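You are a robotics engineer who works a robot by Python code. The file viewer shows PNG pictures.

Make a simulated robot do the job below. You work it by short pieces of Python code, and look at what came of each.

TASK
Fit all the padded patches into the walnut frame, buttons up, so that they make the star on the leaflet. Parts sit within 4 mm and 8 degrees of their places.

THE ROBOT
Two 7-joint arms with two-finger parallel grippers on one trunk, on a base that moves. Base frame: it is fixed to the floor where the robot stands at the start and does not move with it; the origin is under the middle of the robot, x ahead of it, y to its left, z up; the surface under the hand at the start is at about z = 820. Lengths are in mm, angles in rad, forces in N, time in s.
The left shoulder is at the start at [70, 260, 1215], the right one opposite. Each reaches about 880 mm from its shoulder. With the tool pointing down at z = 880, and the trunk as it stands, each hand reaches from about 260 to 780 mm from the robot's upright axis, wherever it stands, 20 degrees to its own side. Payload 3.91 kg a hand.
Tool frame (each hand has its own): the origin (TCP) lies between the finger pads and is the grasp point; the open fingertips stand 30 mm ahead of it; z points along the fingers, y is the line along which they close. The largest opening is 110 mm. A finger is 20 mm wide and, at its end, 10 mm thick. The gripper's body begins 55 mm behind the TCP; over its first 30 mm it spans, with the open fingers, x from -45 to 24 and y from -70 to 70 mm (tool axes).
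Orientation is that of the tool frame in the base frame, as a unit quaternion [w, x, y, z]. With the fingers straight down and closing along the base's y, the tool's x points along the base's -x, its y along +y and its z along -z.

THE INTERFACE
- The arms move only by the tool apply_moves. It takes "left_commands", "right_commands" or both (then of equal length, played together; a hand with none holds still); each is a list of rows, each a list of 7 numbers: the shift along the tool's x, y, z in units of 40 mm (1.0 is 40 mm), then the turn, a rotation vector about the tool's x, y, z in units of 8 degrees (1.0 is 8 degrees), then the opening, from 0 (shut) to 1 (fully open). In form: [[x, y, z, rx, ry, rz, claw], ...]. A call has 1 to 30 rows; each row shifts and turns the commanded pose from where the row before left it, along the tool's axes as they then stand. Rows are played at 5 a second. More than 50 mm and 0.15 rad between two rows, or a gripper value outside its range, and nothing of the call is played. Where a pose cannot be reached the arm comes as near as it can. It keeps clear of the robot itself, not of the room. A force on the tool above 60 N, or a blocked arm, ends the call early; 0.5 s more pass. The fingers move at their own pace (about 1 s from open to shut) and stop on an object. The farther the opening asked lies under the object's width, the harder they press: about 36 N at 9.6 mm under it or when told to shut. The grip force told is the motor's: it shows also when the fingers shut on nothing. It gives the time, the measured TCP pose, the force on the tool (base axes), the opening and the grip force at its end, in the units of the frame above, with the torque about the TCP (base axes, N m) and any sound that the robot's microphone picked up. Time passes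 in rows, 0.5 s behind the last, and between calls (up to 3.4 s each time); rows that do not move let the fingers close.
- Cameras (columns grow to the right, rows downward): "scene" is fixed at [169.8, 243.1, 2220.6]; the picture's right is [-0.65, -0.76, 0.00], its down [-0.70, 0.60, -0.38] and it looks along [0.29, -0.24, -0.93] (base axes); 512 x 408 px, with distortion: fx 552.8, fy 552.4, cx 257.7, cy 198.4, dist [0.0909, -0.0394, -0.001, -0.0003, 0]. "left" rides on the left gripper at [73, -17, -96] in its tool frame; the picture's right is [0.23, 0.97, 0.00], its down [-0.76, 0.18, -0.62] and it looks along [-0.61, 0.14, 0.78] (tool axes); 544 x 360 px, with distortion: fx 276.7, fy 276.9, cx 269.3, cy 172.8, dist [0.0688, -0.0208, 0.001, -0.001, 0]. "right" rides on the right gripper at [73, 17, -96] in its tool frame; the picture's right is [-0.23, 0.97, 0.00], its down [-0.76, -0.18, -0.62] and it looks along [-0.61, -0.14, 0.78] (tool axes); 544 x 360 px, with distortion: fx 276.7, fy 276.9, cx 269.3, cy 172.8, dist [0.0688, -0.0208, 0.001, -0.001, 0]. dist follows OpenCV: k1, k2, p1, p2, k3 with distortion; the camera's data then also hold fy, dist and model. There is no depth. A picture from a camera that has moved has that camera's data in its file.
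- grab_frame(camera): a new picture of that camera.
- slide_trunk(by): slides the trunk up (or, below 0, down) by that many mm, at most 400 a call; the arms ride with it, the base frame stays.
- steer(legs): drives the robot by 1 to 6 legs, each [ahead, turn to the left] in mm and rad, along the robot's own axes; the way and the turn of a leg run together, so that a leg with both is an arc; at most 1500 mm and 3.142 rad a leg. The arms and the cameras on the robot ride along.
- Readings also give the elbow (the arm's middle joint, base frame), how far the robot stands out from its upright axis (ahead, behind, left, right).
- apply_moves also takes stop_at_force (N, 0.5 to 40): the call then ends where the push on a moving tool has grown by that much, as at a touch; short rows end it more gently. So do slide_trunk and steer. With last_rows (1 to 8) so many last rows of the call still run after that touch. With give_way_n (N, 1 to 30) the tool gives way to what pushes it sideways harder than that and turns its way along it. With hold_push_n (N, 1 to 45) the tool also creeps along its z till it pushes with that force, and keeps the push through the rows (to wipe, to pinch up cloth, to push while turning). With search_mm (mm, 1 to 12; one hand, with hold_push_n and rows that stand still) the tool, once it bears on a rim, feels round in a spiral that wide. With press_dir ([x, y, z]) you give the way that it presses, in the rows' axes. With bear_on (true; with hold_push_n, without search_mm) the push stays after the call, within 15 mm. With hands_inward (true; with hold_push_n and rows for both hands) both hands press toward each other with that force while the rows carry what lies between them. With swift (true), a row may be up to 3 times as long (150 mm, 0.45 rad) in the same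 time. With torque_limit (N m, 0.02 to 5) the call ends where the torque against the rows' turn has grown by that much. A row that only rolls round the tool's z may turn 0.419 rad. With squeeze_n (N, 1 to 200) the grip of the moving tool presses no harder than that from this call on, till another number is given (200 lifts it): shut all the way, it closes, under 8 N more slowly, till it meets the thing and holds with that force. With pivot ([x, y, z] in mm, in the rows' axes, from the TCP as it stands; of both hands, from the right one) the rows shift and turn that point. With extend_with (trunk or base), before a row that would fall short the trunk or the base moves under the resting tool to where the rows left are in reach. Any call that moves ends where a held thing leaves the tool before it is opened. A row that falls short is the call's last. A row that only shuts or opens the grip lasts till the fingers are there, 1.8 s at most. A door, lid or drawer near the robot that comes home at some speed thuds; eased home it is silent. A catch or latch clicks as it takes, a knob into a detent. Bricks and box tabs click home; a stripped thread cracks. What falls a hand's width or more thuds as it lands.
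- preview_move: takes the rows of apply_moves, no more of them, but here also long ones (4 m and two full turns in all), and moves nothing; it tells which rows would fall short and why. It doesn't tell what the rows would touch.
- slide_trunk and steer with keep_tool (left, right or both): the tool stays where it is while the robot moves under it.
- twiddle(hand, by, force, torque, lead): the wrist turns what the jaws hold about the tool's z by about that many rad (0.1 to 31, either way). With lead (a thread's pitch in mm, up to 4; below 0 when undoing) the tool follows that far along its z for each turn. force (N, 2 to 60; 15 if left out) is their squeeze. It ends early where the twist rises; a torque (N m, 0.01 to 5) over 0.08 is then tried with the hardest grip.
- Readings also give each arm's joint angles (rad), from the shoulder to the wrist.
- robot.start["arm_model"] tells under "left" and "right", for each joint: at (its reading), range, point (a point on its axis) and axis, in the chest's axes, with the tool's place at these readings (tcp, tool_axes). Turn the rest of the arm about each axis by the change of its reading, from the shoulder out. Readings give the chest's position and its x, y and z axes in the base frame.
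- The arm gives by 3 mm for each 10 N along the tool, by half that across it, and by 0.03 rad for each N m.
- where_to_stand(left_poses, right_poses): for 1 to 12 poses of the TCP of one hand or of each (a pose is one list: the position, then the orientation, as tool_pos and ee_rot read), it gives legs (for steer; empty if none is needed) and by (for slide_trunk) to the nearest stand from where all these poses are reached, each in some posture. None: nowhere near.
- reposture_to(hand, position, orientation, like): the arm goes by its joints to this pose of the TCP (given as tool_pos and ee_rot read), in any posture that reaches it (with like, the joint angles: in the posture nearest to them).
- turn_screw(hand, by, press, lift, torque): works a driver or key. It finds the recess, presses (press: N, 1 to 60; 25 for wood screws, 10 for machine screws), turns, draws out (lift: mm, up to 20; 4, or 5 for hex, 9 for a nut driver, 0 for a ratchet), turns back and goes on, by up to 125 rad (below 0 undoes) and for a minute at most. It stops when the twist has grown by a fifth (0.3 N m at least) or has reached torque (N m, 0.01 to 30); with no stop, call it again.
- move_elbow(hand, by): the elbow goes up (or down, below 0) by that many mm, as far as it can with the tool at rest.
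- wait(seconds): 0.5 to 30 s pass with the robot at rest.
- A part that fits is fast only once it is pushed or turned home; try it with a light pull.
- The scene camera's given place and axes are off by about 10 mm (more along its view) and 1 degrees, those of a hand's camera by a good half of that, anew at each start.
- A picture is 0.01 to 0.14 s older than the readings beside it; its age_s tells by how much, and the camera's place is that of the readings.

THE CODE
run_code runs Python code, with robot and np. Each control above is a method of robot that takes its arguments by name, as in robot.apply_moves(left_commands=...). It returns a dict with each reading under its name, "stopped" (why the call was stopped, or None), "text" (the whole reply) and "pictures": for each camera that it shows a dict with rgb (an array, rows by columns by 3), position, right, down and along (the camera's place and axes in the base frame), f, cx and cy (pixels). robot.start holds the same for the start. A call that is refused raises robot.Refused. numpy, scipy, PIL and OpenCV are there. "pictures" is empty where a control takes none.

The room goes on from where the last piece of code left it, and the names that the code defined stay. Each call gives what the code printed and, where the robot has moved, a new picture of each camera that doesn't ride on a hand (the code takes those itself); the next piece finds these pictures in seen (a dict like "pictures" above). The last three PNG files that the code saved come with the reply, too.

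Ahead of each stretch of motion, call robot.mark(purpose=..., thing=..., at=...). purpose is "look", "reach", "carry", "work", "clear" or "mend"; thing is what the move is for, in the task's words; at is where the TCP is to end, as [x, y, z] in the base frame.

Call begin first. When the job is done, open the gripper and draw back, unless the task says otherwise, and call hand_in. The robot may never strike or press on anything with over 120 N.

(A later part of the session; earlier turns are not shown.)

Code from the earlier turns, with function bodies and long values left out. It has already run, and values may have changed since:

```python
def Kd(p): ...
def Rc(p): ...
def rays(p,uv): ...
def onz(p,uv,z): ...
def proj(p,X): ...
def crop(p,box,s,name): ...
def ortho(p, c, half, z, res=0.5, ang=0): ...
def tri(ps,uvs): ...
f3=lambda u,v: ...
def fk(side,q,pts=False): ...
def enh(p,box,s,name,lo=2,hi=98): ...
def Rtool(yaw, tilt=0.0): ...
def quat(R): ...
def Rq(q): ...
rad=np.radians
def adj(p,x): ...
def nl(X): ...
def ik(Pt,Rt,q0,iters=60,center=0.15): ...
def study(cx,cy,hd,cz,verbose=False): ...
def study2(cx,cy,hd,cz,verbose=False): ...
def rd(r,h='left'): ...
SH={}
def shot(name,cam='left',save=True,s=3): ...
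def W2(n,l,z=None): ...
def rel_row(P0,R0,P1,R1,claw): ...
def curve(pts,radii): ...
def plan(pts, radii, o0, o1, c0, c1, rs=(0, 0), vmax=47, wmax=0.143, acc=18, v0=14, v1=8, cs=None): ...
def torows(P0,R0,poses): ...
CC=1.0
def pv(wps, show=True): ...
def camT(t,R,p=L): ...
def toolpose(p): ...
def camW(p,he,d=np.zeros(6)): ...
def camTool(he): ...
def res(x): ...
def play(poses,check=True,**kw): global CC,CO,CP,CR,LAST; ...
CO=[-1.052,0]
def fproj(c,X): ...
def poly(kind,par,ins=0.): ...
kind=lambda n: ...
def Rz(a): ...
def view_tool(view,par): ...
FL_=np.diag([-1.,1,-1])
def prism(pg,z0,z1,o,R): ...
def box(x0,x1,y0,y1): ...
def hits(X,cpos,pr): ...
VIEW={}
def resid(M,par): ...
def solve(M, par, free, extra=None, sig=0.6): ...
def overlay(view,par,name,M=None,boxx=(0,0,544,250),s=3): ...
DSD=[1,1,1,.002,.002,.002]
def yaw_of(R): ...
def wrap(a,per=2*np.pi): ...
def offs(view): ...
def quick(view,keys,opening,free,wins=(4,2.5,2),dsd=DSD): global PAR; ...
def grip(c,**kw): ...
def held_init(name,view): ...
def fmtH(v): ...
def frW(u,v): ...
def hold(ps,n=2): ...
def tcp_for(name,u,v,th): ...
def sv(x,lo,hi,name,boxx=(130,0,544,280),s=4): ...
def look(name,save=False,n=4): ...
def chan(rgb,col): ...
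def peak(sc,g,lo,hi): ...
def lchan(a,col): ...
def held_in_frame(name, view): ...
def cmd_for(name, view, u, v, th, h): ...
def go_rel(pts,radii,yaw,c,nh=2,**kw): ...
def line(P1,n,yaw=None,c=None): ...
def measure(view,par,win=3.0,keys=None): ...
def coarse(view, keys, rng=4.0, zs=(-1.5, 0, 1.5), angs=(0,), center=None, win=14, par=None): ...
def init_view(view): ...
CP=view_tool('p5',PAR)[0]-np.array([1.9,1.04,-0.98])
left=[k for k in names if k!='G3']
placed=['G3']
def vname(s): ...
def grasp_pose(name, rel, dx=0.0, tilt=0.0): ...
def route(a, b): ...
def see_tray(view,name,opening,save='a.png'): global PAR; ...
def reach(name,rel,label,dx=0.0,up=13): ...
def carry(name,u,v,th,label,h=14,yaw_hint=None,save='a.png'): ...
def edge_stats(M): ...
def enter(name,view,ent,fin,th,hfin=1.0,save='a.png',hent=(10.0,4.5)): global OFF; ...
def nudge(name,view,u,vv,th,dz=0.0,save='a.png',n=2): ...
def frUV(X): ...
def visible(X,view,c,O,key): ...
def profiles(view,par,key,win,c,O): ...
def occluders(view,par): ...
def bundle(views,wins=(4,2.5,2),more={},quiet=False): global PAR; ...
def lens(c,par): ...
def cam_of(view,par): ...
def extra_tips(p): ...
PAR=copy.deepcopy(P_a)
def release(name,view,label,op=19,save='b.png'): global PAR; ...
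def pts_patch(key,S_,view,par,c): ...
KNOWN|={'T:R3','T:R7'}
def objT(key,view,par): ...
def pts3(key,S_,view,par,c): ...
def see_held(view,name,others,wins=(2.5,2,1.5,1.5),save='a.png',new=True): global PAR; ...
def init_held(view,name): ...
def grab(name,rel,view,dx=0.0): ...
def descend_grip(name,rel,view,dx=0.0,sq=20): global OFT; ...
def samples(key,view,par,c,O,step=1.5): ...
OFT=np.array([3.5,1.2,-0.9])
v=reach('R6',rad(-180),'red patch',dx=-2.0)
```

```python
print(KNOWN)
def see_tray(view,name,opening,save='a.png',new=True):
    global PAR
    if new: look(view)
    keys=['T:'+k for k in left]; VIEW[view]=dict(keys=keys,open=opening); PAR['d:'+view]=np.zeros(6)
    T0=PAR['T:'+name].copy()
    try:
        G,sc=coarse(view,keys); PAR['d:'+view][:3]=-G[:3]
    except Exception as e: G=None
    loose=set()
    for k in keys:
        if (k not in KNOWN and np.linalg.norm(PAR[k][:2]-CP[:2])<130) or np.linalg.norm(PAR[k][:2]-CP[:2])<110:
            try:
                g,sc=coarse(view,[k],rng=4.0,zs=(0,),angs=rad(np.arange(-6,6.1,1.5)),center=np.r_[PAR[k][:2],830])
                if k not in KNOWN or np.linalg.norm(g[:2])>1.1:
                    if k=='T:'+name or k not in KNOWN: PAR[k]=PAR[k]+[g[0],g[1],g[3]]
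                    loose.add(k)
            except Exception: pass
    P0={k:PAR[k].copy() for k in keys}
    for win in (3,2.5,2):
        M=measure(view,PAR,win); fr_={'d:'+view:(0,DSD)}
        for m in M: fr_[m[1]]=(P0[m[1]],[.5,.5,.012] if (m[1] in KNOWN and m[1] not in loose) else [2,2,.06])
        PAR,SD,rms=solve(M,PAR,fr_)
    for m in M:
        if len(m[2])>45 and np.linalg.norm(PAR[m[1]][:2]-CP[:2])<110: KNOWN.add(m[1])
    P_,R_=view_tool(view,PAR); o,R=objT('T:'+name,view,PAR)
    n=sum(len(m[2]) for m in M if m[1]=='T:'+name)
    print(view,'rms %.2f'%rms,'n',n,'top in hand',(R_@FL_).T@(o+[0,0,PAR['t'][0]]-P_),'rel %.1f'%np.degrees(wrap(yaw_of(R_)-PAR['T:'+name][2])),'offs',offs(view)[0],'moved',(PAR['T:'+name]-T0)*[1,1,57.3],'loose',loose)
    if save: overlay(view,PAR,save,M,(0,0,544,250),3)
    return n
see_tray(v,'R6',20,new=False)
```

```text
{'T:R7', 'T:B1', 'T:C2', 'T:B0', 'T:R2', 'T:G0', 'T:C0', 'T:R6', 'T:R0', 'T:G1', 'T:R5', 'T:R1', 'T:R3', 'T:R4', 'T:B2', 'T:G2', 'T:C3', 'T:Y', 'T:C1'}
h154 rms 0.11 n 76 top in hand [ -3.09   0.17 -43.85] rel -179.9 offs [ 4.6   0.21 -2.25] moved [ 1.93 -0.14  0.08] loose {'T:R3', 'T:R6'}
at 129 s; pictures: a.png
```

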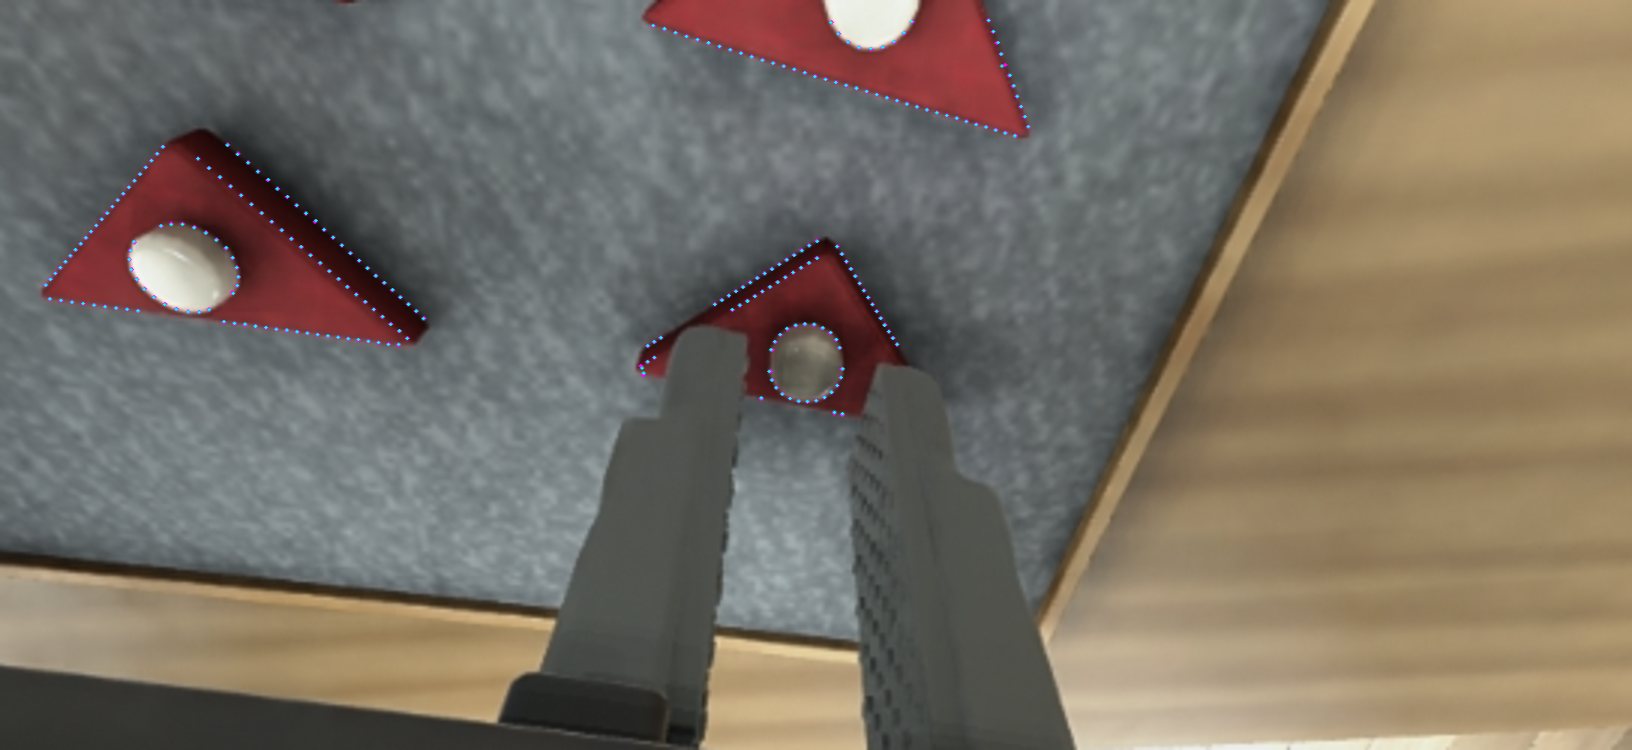

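```python
grab('R6',rad(-180),v,dx=-2.0)
OFF=np.array([2.2,1.6,-0.5])
v=carry('R6',-16.6,55.8,0.0,'red patch',h=15,yaw_hint=rad(-200))
```

```text
t 130.2 rows 2 stop None cmd [ 380.27 -384.39  869.77] err [ 3.13  1.19 -1.07] rot_err(mrad) [-0.68 -1.88  6.07] F [-1.0, 0.0, -0.1] open 19.6 grip 0.2 q [1.632, 0.422, -1.97, 1.894, -1.197, -0.065, 0.243]
g155 rms 0.13 n 56 top in hand [ -1.77  -0.36 -34.54] rel -180.0 offs [ 4.43 -0.25 -1.1 ] moved [-0.07  0.01  0.16] loose set()
t 131.2 rows 1 stop None cmd [ 380.27 -384.39  869.77] err [ 3.43  0.99 -1.47] rot_err(mrad) [0.   0.   6.07] F [0.0, 0.8, 0.1] open 10.6 grip 19.1 q [1.632, 0.422, -1.97, 1.89, -1.197, -0.063, 0.241]
c156 rms 0.14 H [ -1.08   0.15 179.84 -34.64   0.28  -0.48]
t 136.1 rows 23 stop None cmd [649.46 364.61 889.76] err [-0.36  2.99 -0.36] rot_err(mrad) [  0.28 -10.19   1.23] F [0.6, -0.1, -0.5] open 10.6 grip 18.8 q [1.302, 2.215, -1.93, 1.382, -1.021, 0.258, -1.648]
p157 rms 0.19 H [ -1.08   0.14 179.59 -34.66  -0.15  -0.28] | in frame [-16.92  55.62] th -0.23 h 14.08 | d [ 3.41 -0.85  0.27  0.61  1.65 -0.82] offs [ 1.59  1.55 -1.41]
   shifted to {'G2': [59.02, -60.47, 0.16]}
at 136 s; pictures: scene, b.png, a.png
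```

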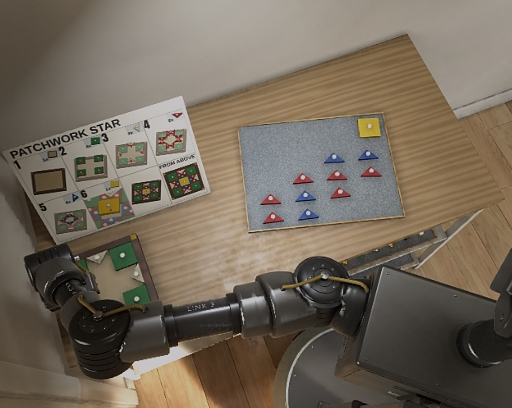

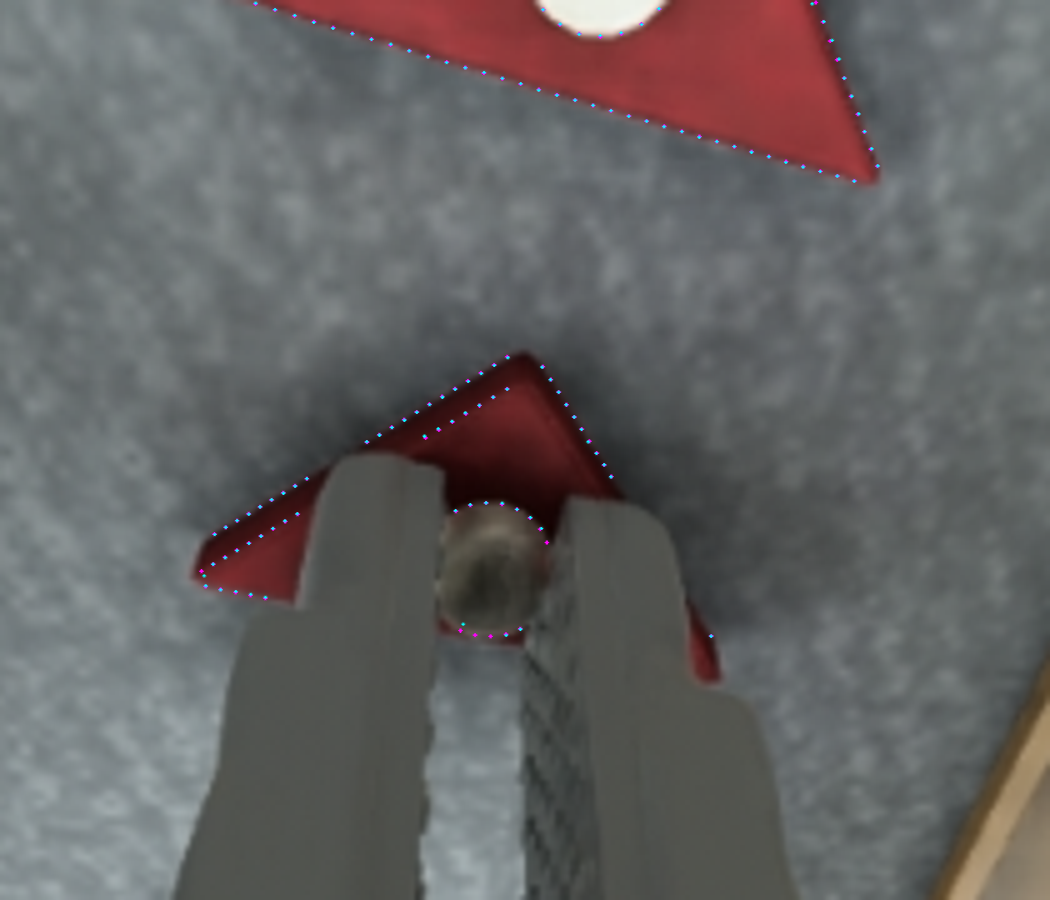

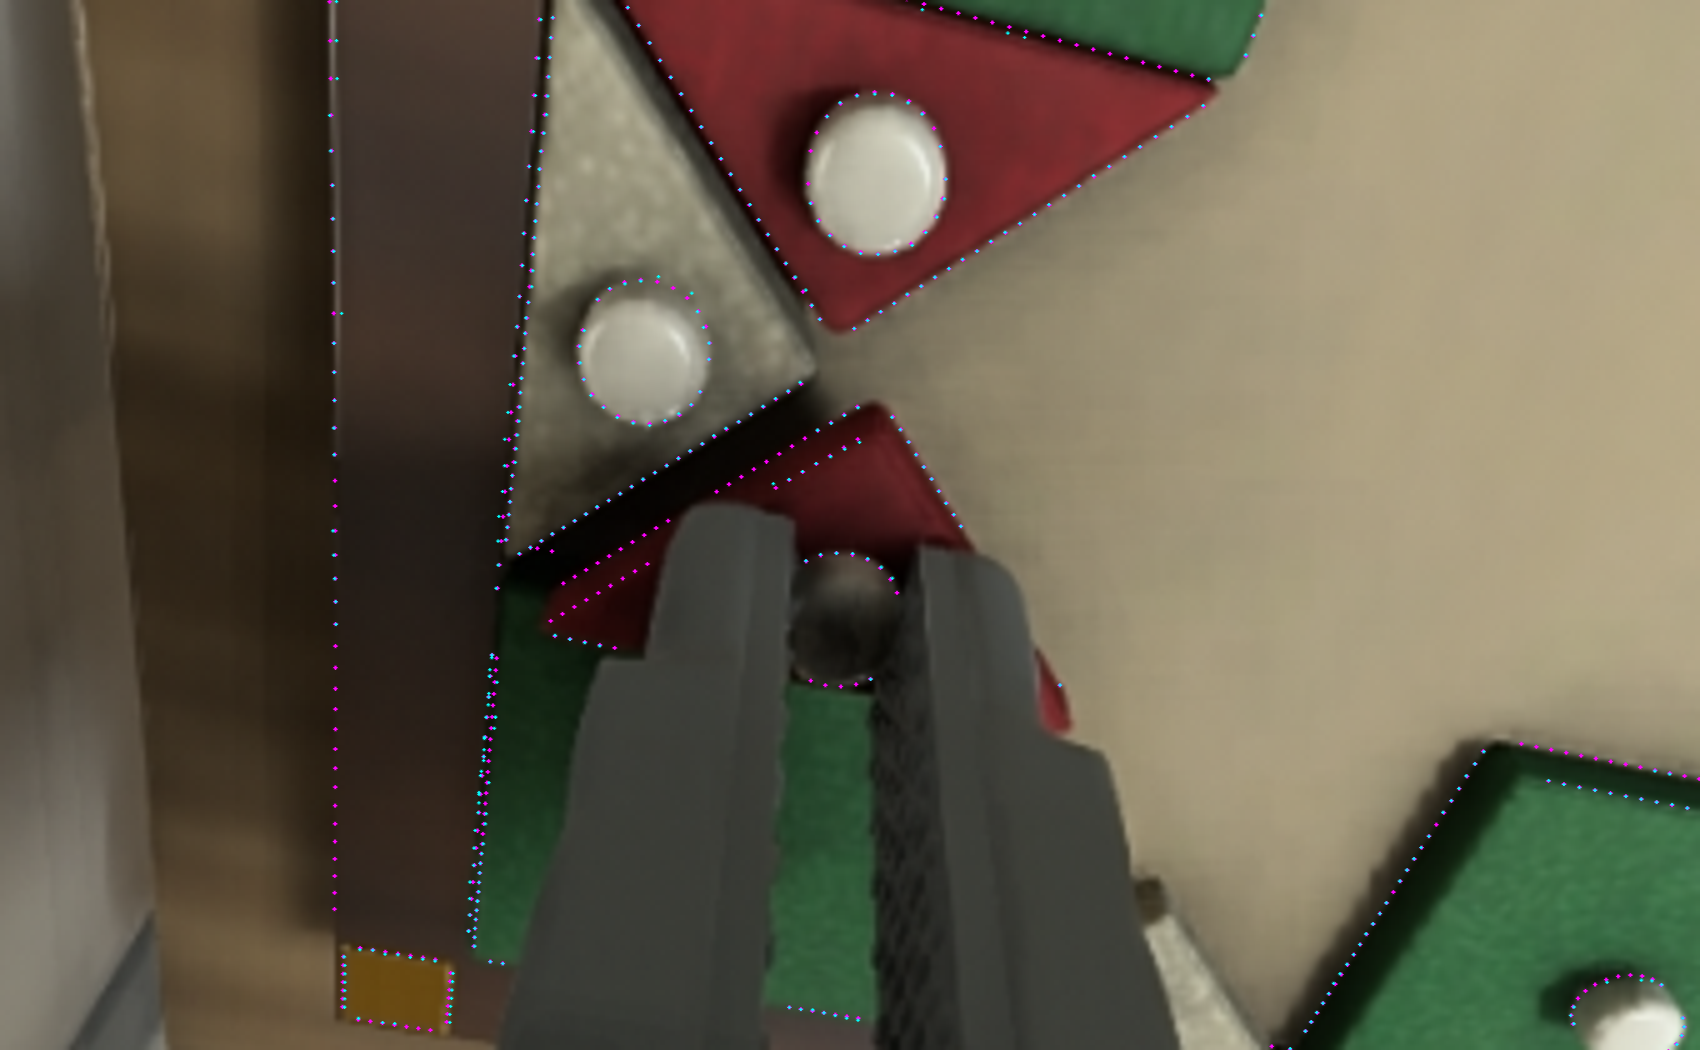

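```python
v=enter('R6',v,(-16.8,55.8),(-18.7,60.4),0.0,hfin=0.3,hent=(10.0,3.5))
```

```text
t 137.5 rows 6 stop None cmd [649.38 369.71 875.97] err [ 0.82  3.19 -0.07] rot_err(mrad) [-3.31 -7.55  5.14] F [0.3, -0.6, -0.3] open 10.6 grip 19.4 q [1.33, 2.199, -1.983, 1.349, -0.995, 0.262, -1.651]
   torque [0.02, -0.01, 0.01]
e158 rms 0.22 H [ -0.94   0.24 179.7  -34.7   -0.11   0.01] | in frame [-17.94  60.14] th 0.36 h 0.91 | d [ 1.81 -2.09  0.65  0.35  0.1  -0.58] offs [ 2.39  1.07 -0.75]
   shifted to {'C2': [-1.08, 77.97, -90.31]}
at 138 s; pictures: scene, a.png
```

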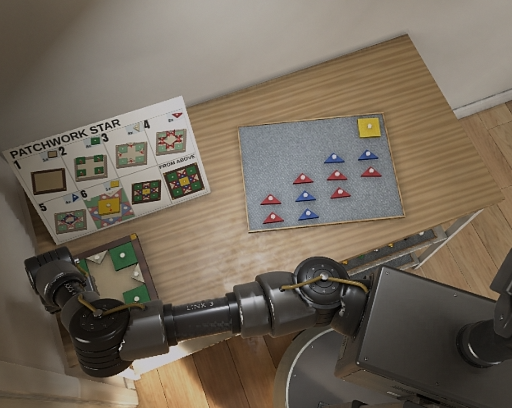

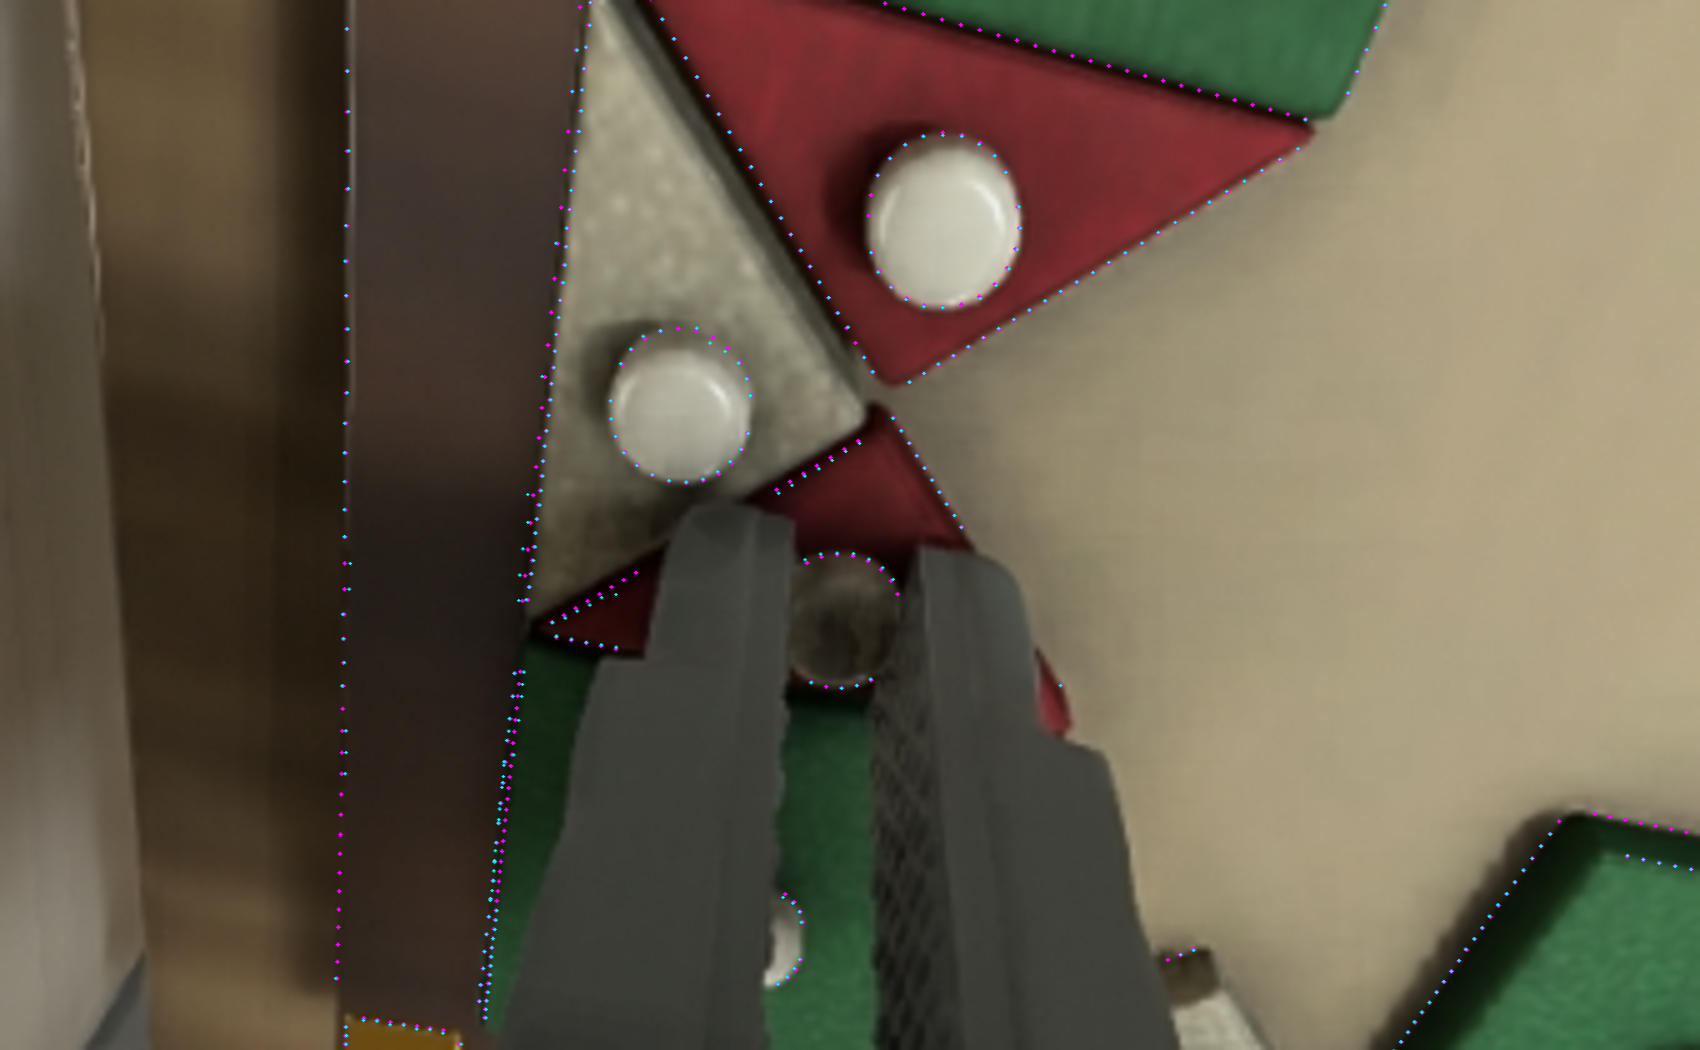

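```python
OFF=offs(v)[0]
def enter(name,view,ent,fin,th,hfin=0.3,save='a.png',hent=(10.0,3.5),mean=None):
    global OFF
    OFF=offs(view)[0]
    dr=np.zeros(3) if mean is None else (np.array(mean)-OFF)*[0.5,0.3,0.5]
    Pa,y1=cmd_for(name,view,*ent,th,hent[0]); Pb,_=cmd_for(name,view,*ent,th,hent[1]); Pf,_=cmd_for(name,view,*fin,th,hfin)
    Pa=Pa-0.6*dr; Pb=Pb-dr; Pf=Pf-dr
    y1=CO[0]+wrap(y1-CO[0]); o=[y1,CO[1]]; ps=[]
    if CP[2]-Pa[2]>6 or np.linalg.norm(CP[:2]-Pa[:2])>2.5 or abs(y1-CO[0])>0.05:
        ps.append((np.r_[Pa[:2],CP[2]-0.35*(CP[2]-Pa[2])],[CO[0]+np.clip(y1-CO[0],-.13,.13),CO[1]],0))
    ps+=[(Pa,o,0),((Pa+Pb)/2,o,0),(Pb,o,0),(np.r_[(Pb[:2]+Pf[:2])/2,0.35*Pb[2]+0.65*Pf[2]],o,0),(Pf,o,0)]
    r=play(hold(ps,1)); print('   torque',r['left_torque'])
    v=vname('e'); see_held(v,name,placed,save=save); return v
v=release('R6',v,'red patch')
v=reach('R3',rad(-90),'red patch',dx=-2.0)
```

```text
t 138.1 rows 1 stop None cmd [649.38 369.71 875.97] err [ 0.92  3.19 -0.27] rot_err(mrad) [-3.31 -7.55  5.14] F [0.3, -0.4, 0.4] open 19.3 grip 0.1 q [1.332, 2.199, -1.983, 1.347, -0.995, 0.264, -1.651]
r159 rms 0.21 top in hand z -35.36 {'G3': [-60.53, -60.34, -0.07], 'G2': [59.1, -60.64, 0.14], 'G1': [-60.9, 60.46, 0.1], 'G0': [60.24, 60.41, -0.03], 'C2': [-1.17, 78.0, -90.07], 'C3': [-0.02, -78.21, 89.75], 'R0': [18.61, 60.25, 179.78], 'R6': [-17.42, 60.22, 0.21]}
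t 142.9 rows 22 stop None cmd [ 422.46 -417.45  882.77] err [4.04 1.35 1.83] rot_err(mrad) [ 3.47 -2.82  5.23] F [-0.1, -0.1, -0.3] open 19.3 grip 0.0 q [1.658, 0.429, -1.983, 1.709, -1.194, 0.03, 1.602]
h160 rms 0.14 n 76 top in hand [  0.15   0.79 -49.08] rel -89.6 offs [5.78 1.82 0.44] moved [ 0.44 -0.29 -0.06] loose set()
at 143 s; pictures: scene, b.png, a.png
```

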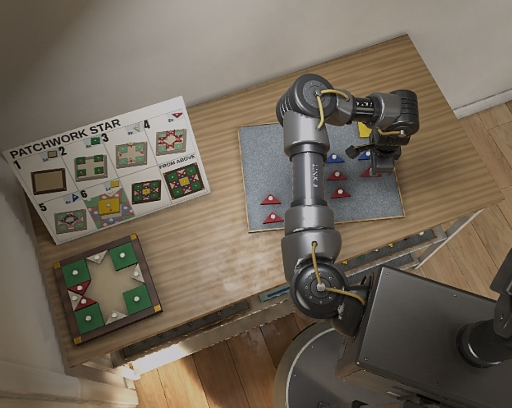

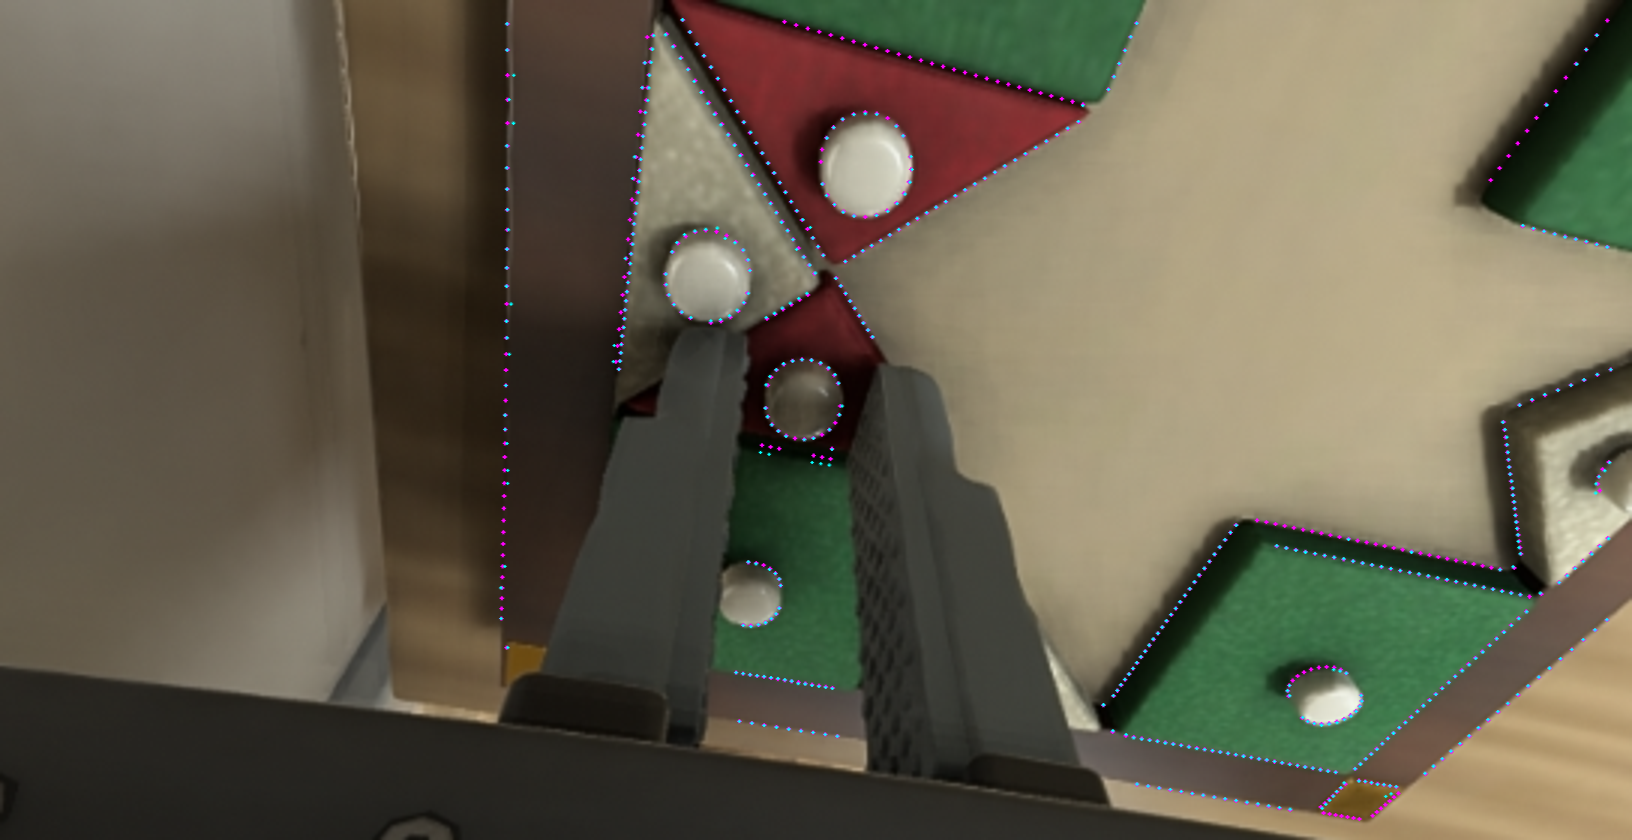

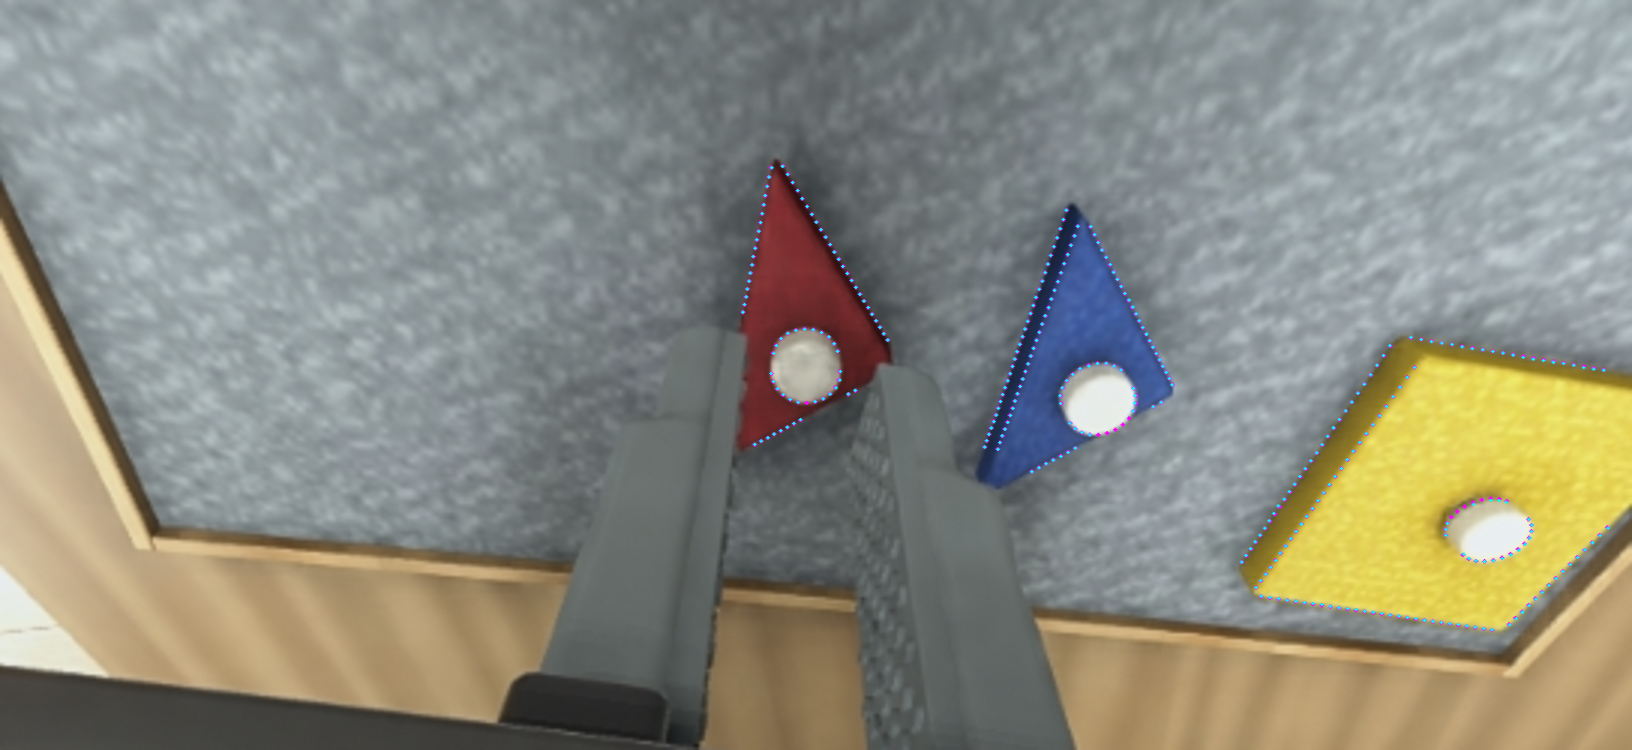

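```python
def descend_grip(name,rel,view,dx=0.0,sq=20):
    global OFT
    P1,yaw=grasp_pose(name,rel,dx); d,dy=offs(view); OFT=d.copy(); d=d.copy(); d[2]+=0.5*(-0.6-d[2]); OFT[2]=d[2]; Pc=P1-d; yaw=CO[0]+wrap(yaw-dy-CO[0])
    a=np.r_[Pc[:2],CP[2]-2.5]; big=np.linalg.norm(Pc[:2]-CP[:2])>2.0
    if not big: a[2]=CP[2]-5
    ps=[(a,[yaw,CO[1]],CC),((a+Pc)/2-[0,0,0.7],[yaw,CO[1]],CC),(Pc,[yaw,CO[1]],CC)] if big else [(a,[yaw,CO[1]],CC),(Pc,[yaw,CO[1]],CC)]
    r=play(ps)
    v2=vname('g'); see_tray(v2,name,20,save=None)
    r=grip(0.0,squeeze_n=sq); assert r['left_opening']>8
    held_init(name,v2); left.remove(name); v3=vname('c'); look(v3); h0=PAR['H:'+name].copy(); h0[1]=0.12
    VIEW[v3]=dict(keys=['T:'+k for k in left]+['H:'+name],open=11.5); PAR['d:'+v3]=np.zeros(6)
    PAR['d:'+v3][:3]=view_tool(v2,PAR)[0]-toolpose(SH[v3])[0]
    M,SD,rms=quick(v3,VIEW[v3]['keys'],11.5,{'H:'+name:(h0,[1.5,.15,.06,.35,.012,.012])},wins=(4,3,2))
    print(v3,'rms %.2f'%rms,'H',fmtH(PAR['H:'+name])); overlay(v3,PAR,'b.png',M,(170,20,380,200),5)
grab('R3',rad(-90),v,dx=-2.0)
OFF=np.array([2.0,1.8,-0.7])
v=carry('R3',56.8,16.5,-np.pi/2,'red patch',h=15,yaw_hint=rad(-200))
```

```text
t 144.0 rows 3 stop None cmd [ 421.72 -419.35  867.61] err [4.58 1.85 0.49] rot_err(mrad) [-2.64  1.01  4.  ] F [0.4, 0.1, 0.3] open 19.3 grip 0.1 q [1.627, 0.426, -1.988, 1.684, -1.169, 0.007, 1.576]
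g161 rms 0.14 n 65 top in hand [ -2.48   0.11 -33.64] rel -90.0 offs [5.31 1.49 0.16] moved [-0.16 -0.06 -0.14] loose set()
t 145.0 rows 1 stop None cmd [ 421.72 -419.35  867.61] err [4.48 1.65 0.19] rot_err(mrad) [0. 0. 4.] F [0.6, 0.2, 1.0] open 10.5 grip 19.2 q [1.627, 0.424, -1.988, 1.684, -1.171, 0.007, 1.576]
c162 rms 0.14 H [ -2.34   0.12  89.96 -33.53  -0.01   0.31]
t 149.7 rows 22 stop None cmd [704.34 303.09 888.85] err [ 0.26  4.01 -0.55] rot_err(mrad) [-2.65 -3.6   3.18] F [0.6, -0.1, 0.1] open 10.5 grip 19.1 q [1.197, 2.053, -1.843, 1.353, -1.002, 0.29, -1.492]
p163 rms 0.23 H [ -2.38   0.09  90.05 -33.55  -0.01   0.18] | in frame [57.75 16.15] th -89.47 h 13.61 | d [ 3.05 -1.54  0.26  0.75  0.46  0.41] offs [ 2.6   1.1  -2.08]
   shifted to {'G2': [59.61, -60.73, -0.05], 'G1': [-60.98, 60.53, 0.44]}
at 150 s; pictures: scene, b.png, a.png
```

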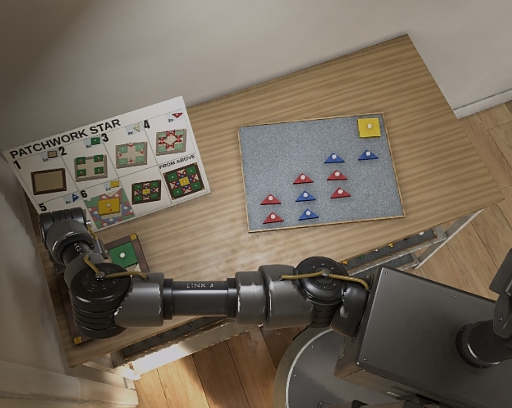

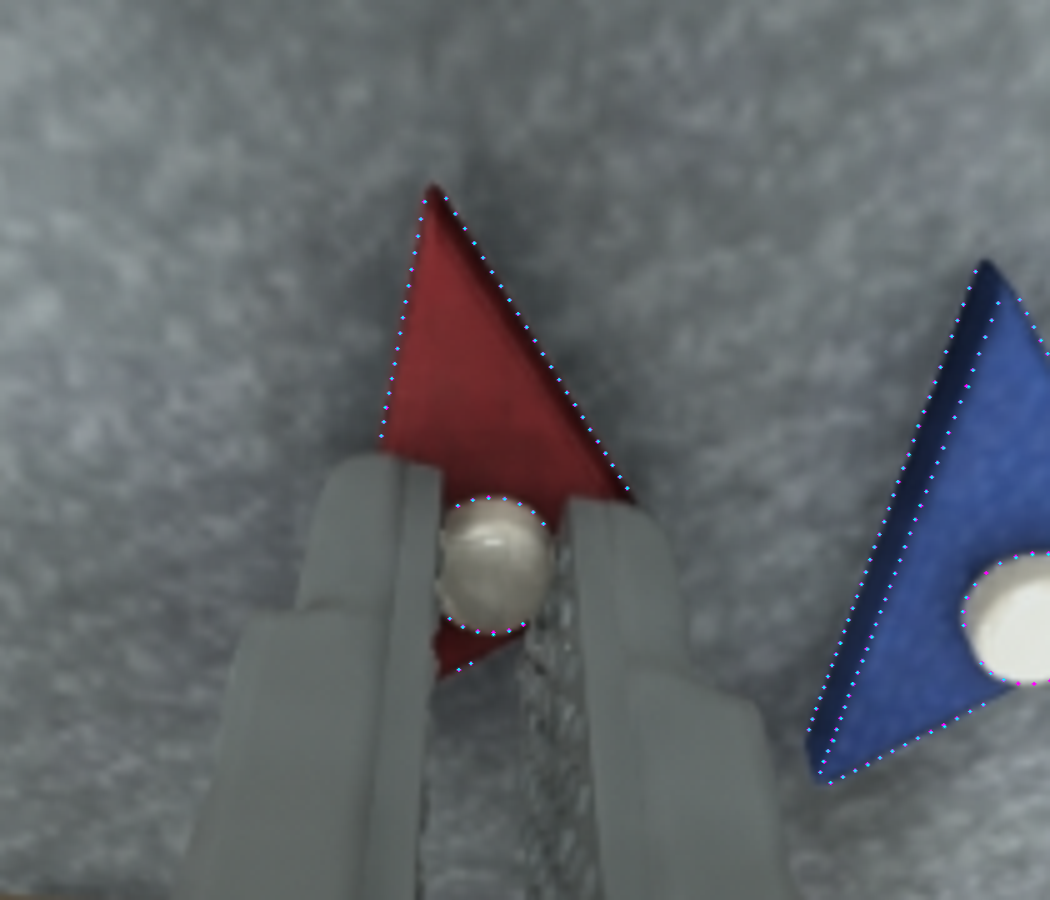

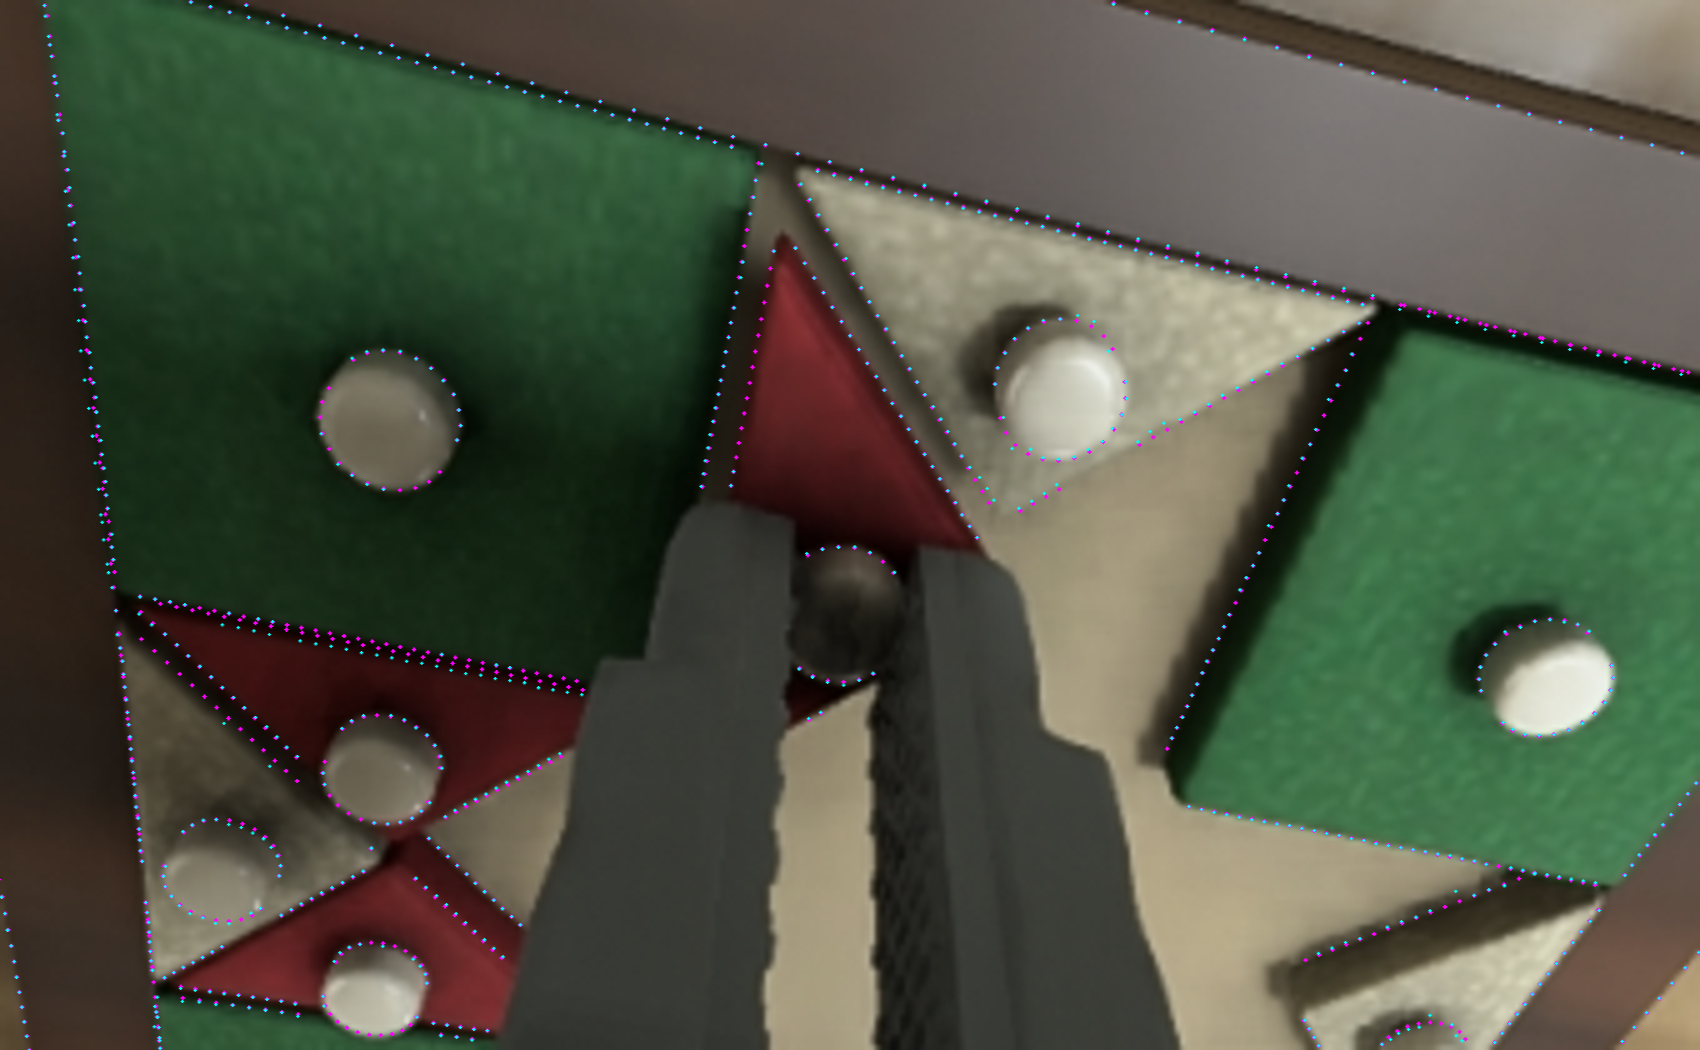

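```python
MEAN200=(2.7,1.1,-0.2)
v=enter('R3',v,(57.2,16.5),(60.5,18.6),-np.pi/2,mean=MEAN200)
```

```text
t 150.9 rows 6 stop None cmd [707.71 304.48 874.6 ] err [-1.31  3.72 -0.6 ] rot_err(mrad) [ 1.27 -4.29  6.11] F [-1.2, -0.1, -0.3] open 10.5 grip 19.2 q [1.215, 2.026, -1.897, 1.319, -0.965, 0.302, -1.503]
   torque [-0.03, -0.02, 0.01]
e164 rms 0.25 H [ -2.53   0.04  90.37 -33.44  -0.27   0.26] | in frame [59.97 19.01] th -89.67 h 0.82 | d [ 2.8  -0.42  0.29  2.36 -0.27  0.43] offs [ 2.2   1.7  -0.72]
   shifted to {'R0': [17.76, 60.28, 179.49]}
at 151 s; pictures: scene, a.png
```

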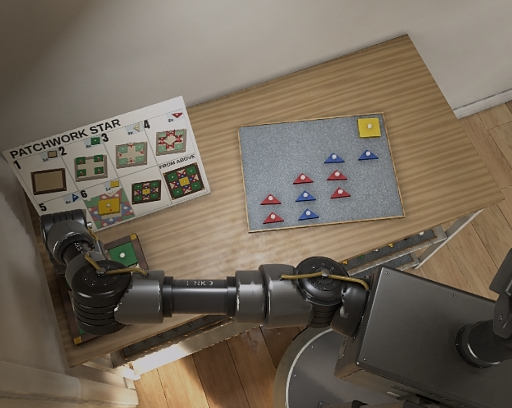

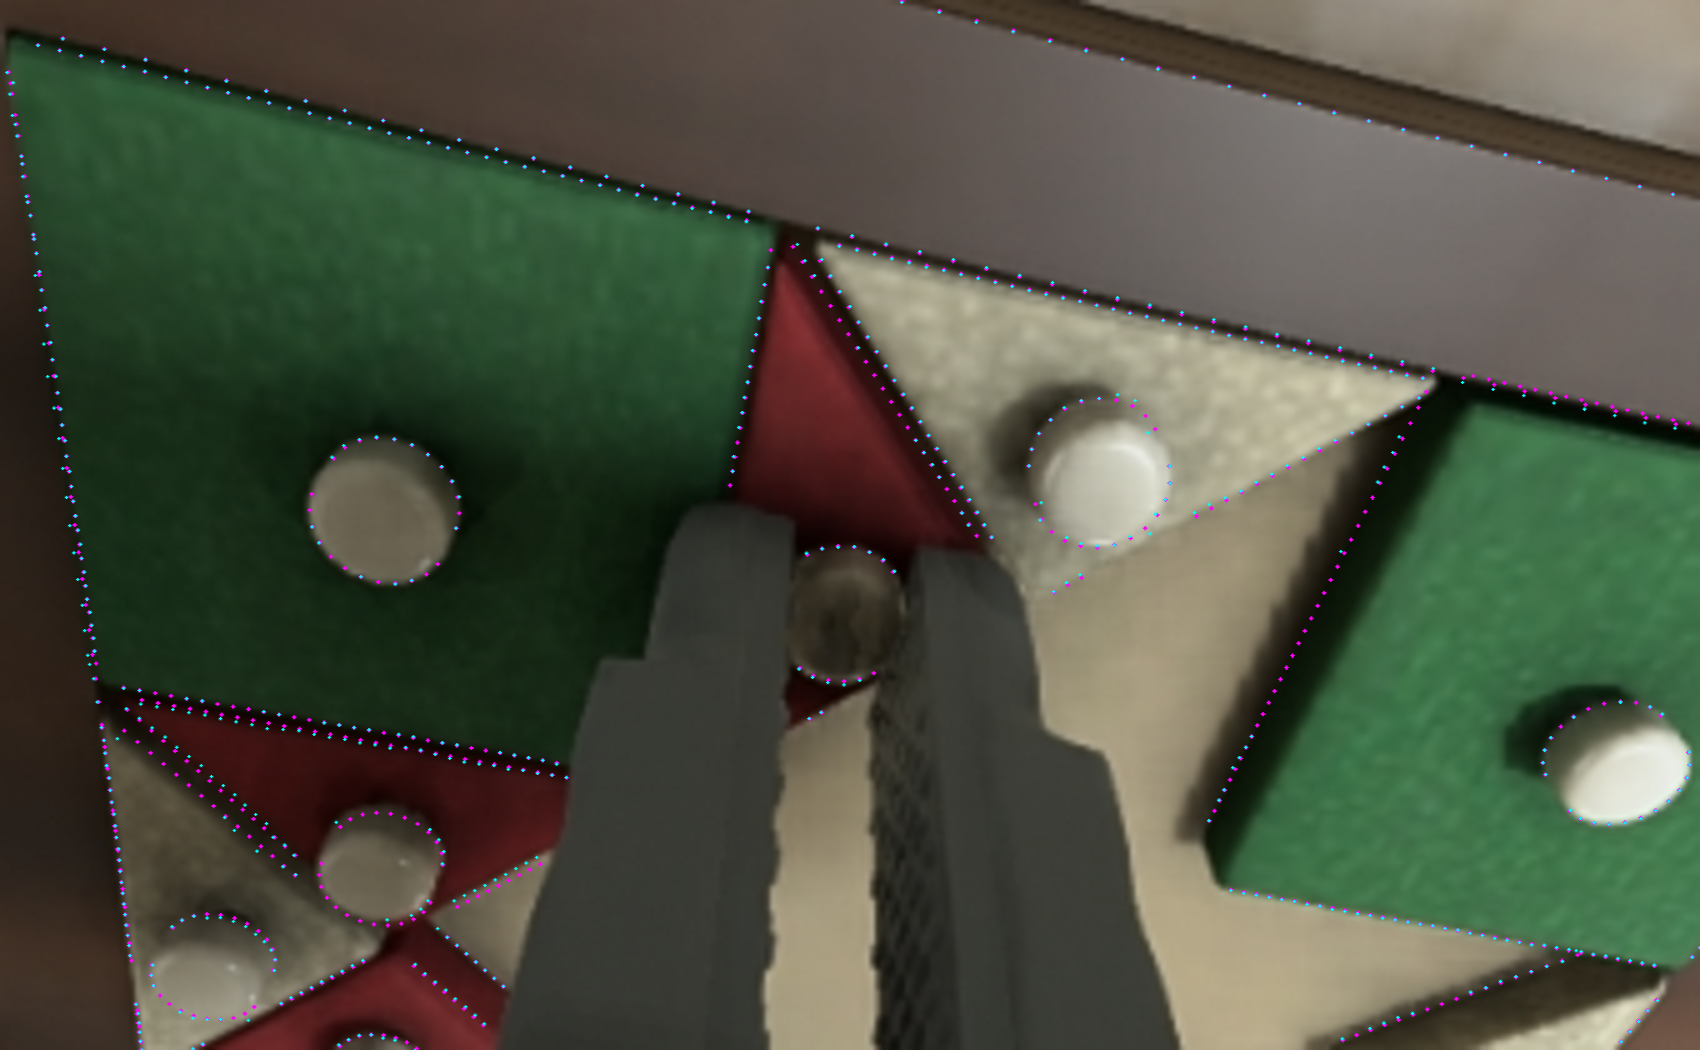

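```python
PAR['F:R0']=np.array([18.5,60.3,rad(179.6)])
OFF=offs(v)[0]
v=release('R3',v,'red patch')
v=reach('R2',rad(-180),'red patch',dx=-2.0)
```

```text
t 151.5 rows 1 stop None cmd [707.71 304.48 874.6 ] err [-1.01  3.82 -0.9 ] rot_err(mrad) [ 1.27 -4.29  6.11] F [0.0, 0.0, -0.6] open 19.3 grip 0.1 q [1.215, 2.026, -1.899, 1.319, -0.965, 0.302, -1.501]
r165 rms 0.24 top in hand z -33.86 {'G3': [-60.38, -60.14, 0.17], 'G2': [59.61, -60.73, -0.08], 'G1': [-61.02, 60.51, 0.46], 'G0': [60.63, 60.6, 0.21], 'C0': [78.16, 0.0, -179.87], 'C2': [-1.17, 78.34, -90.2], 'C3': [0.35, -78.18, 89.67], 'R0': [17.74, 59.96, 179.76], 'R6': [-17.53, 60.29, 0.3], 'R3': [60.04, 19.09, -89.92]}
t 155.7 rows 19 stop None cmd [ 476.56 -340.47  880.61] err [4.44 0.57 0.99] rot_err(mrad) [-2.56 -1.2   4.76] F [-0.1, -0.4, 0.0] open 19.3 grip 0.1 q [1.665, 0.681, -1.993, 1.895, -1.201, -0.045, -0.016]
h166 rms 0.13 n 69 top in hand [  0.2   -1.64 -46.17] rel -179.7 offs [ 6.15 -0.58 -0.31] moved [-0.19  0.11  0.04] loose set()
at 156 s; pictures: scene, b.png, a.png
```

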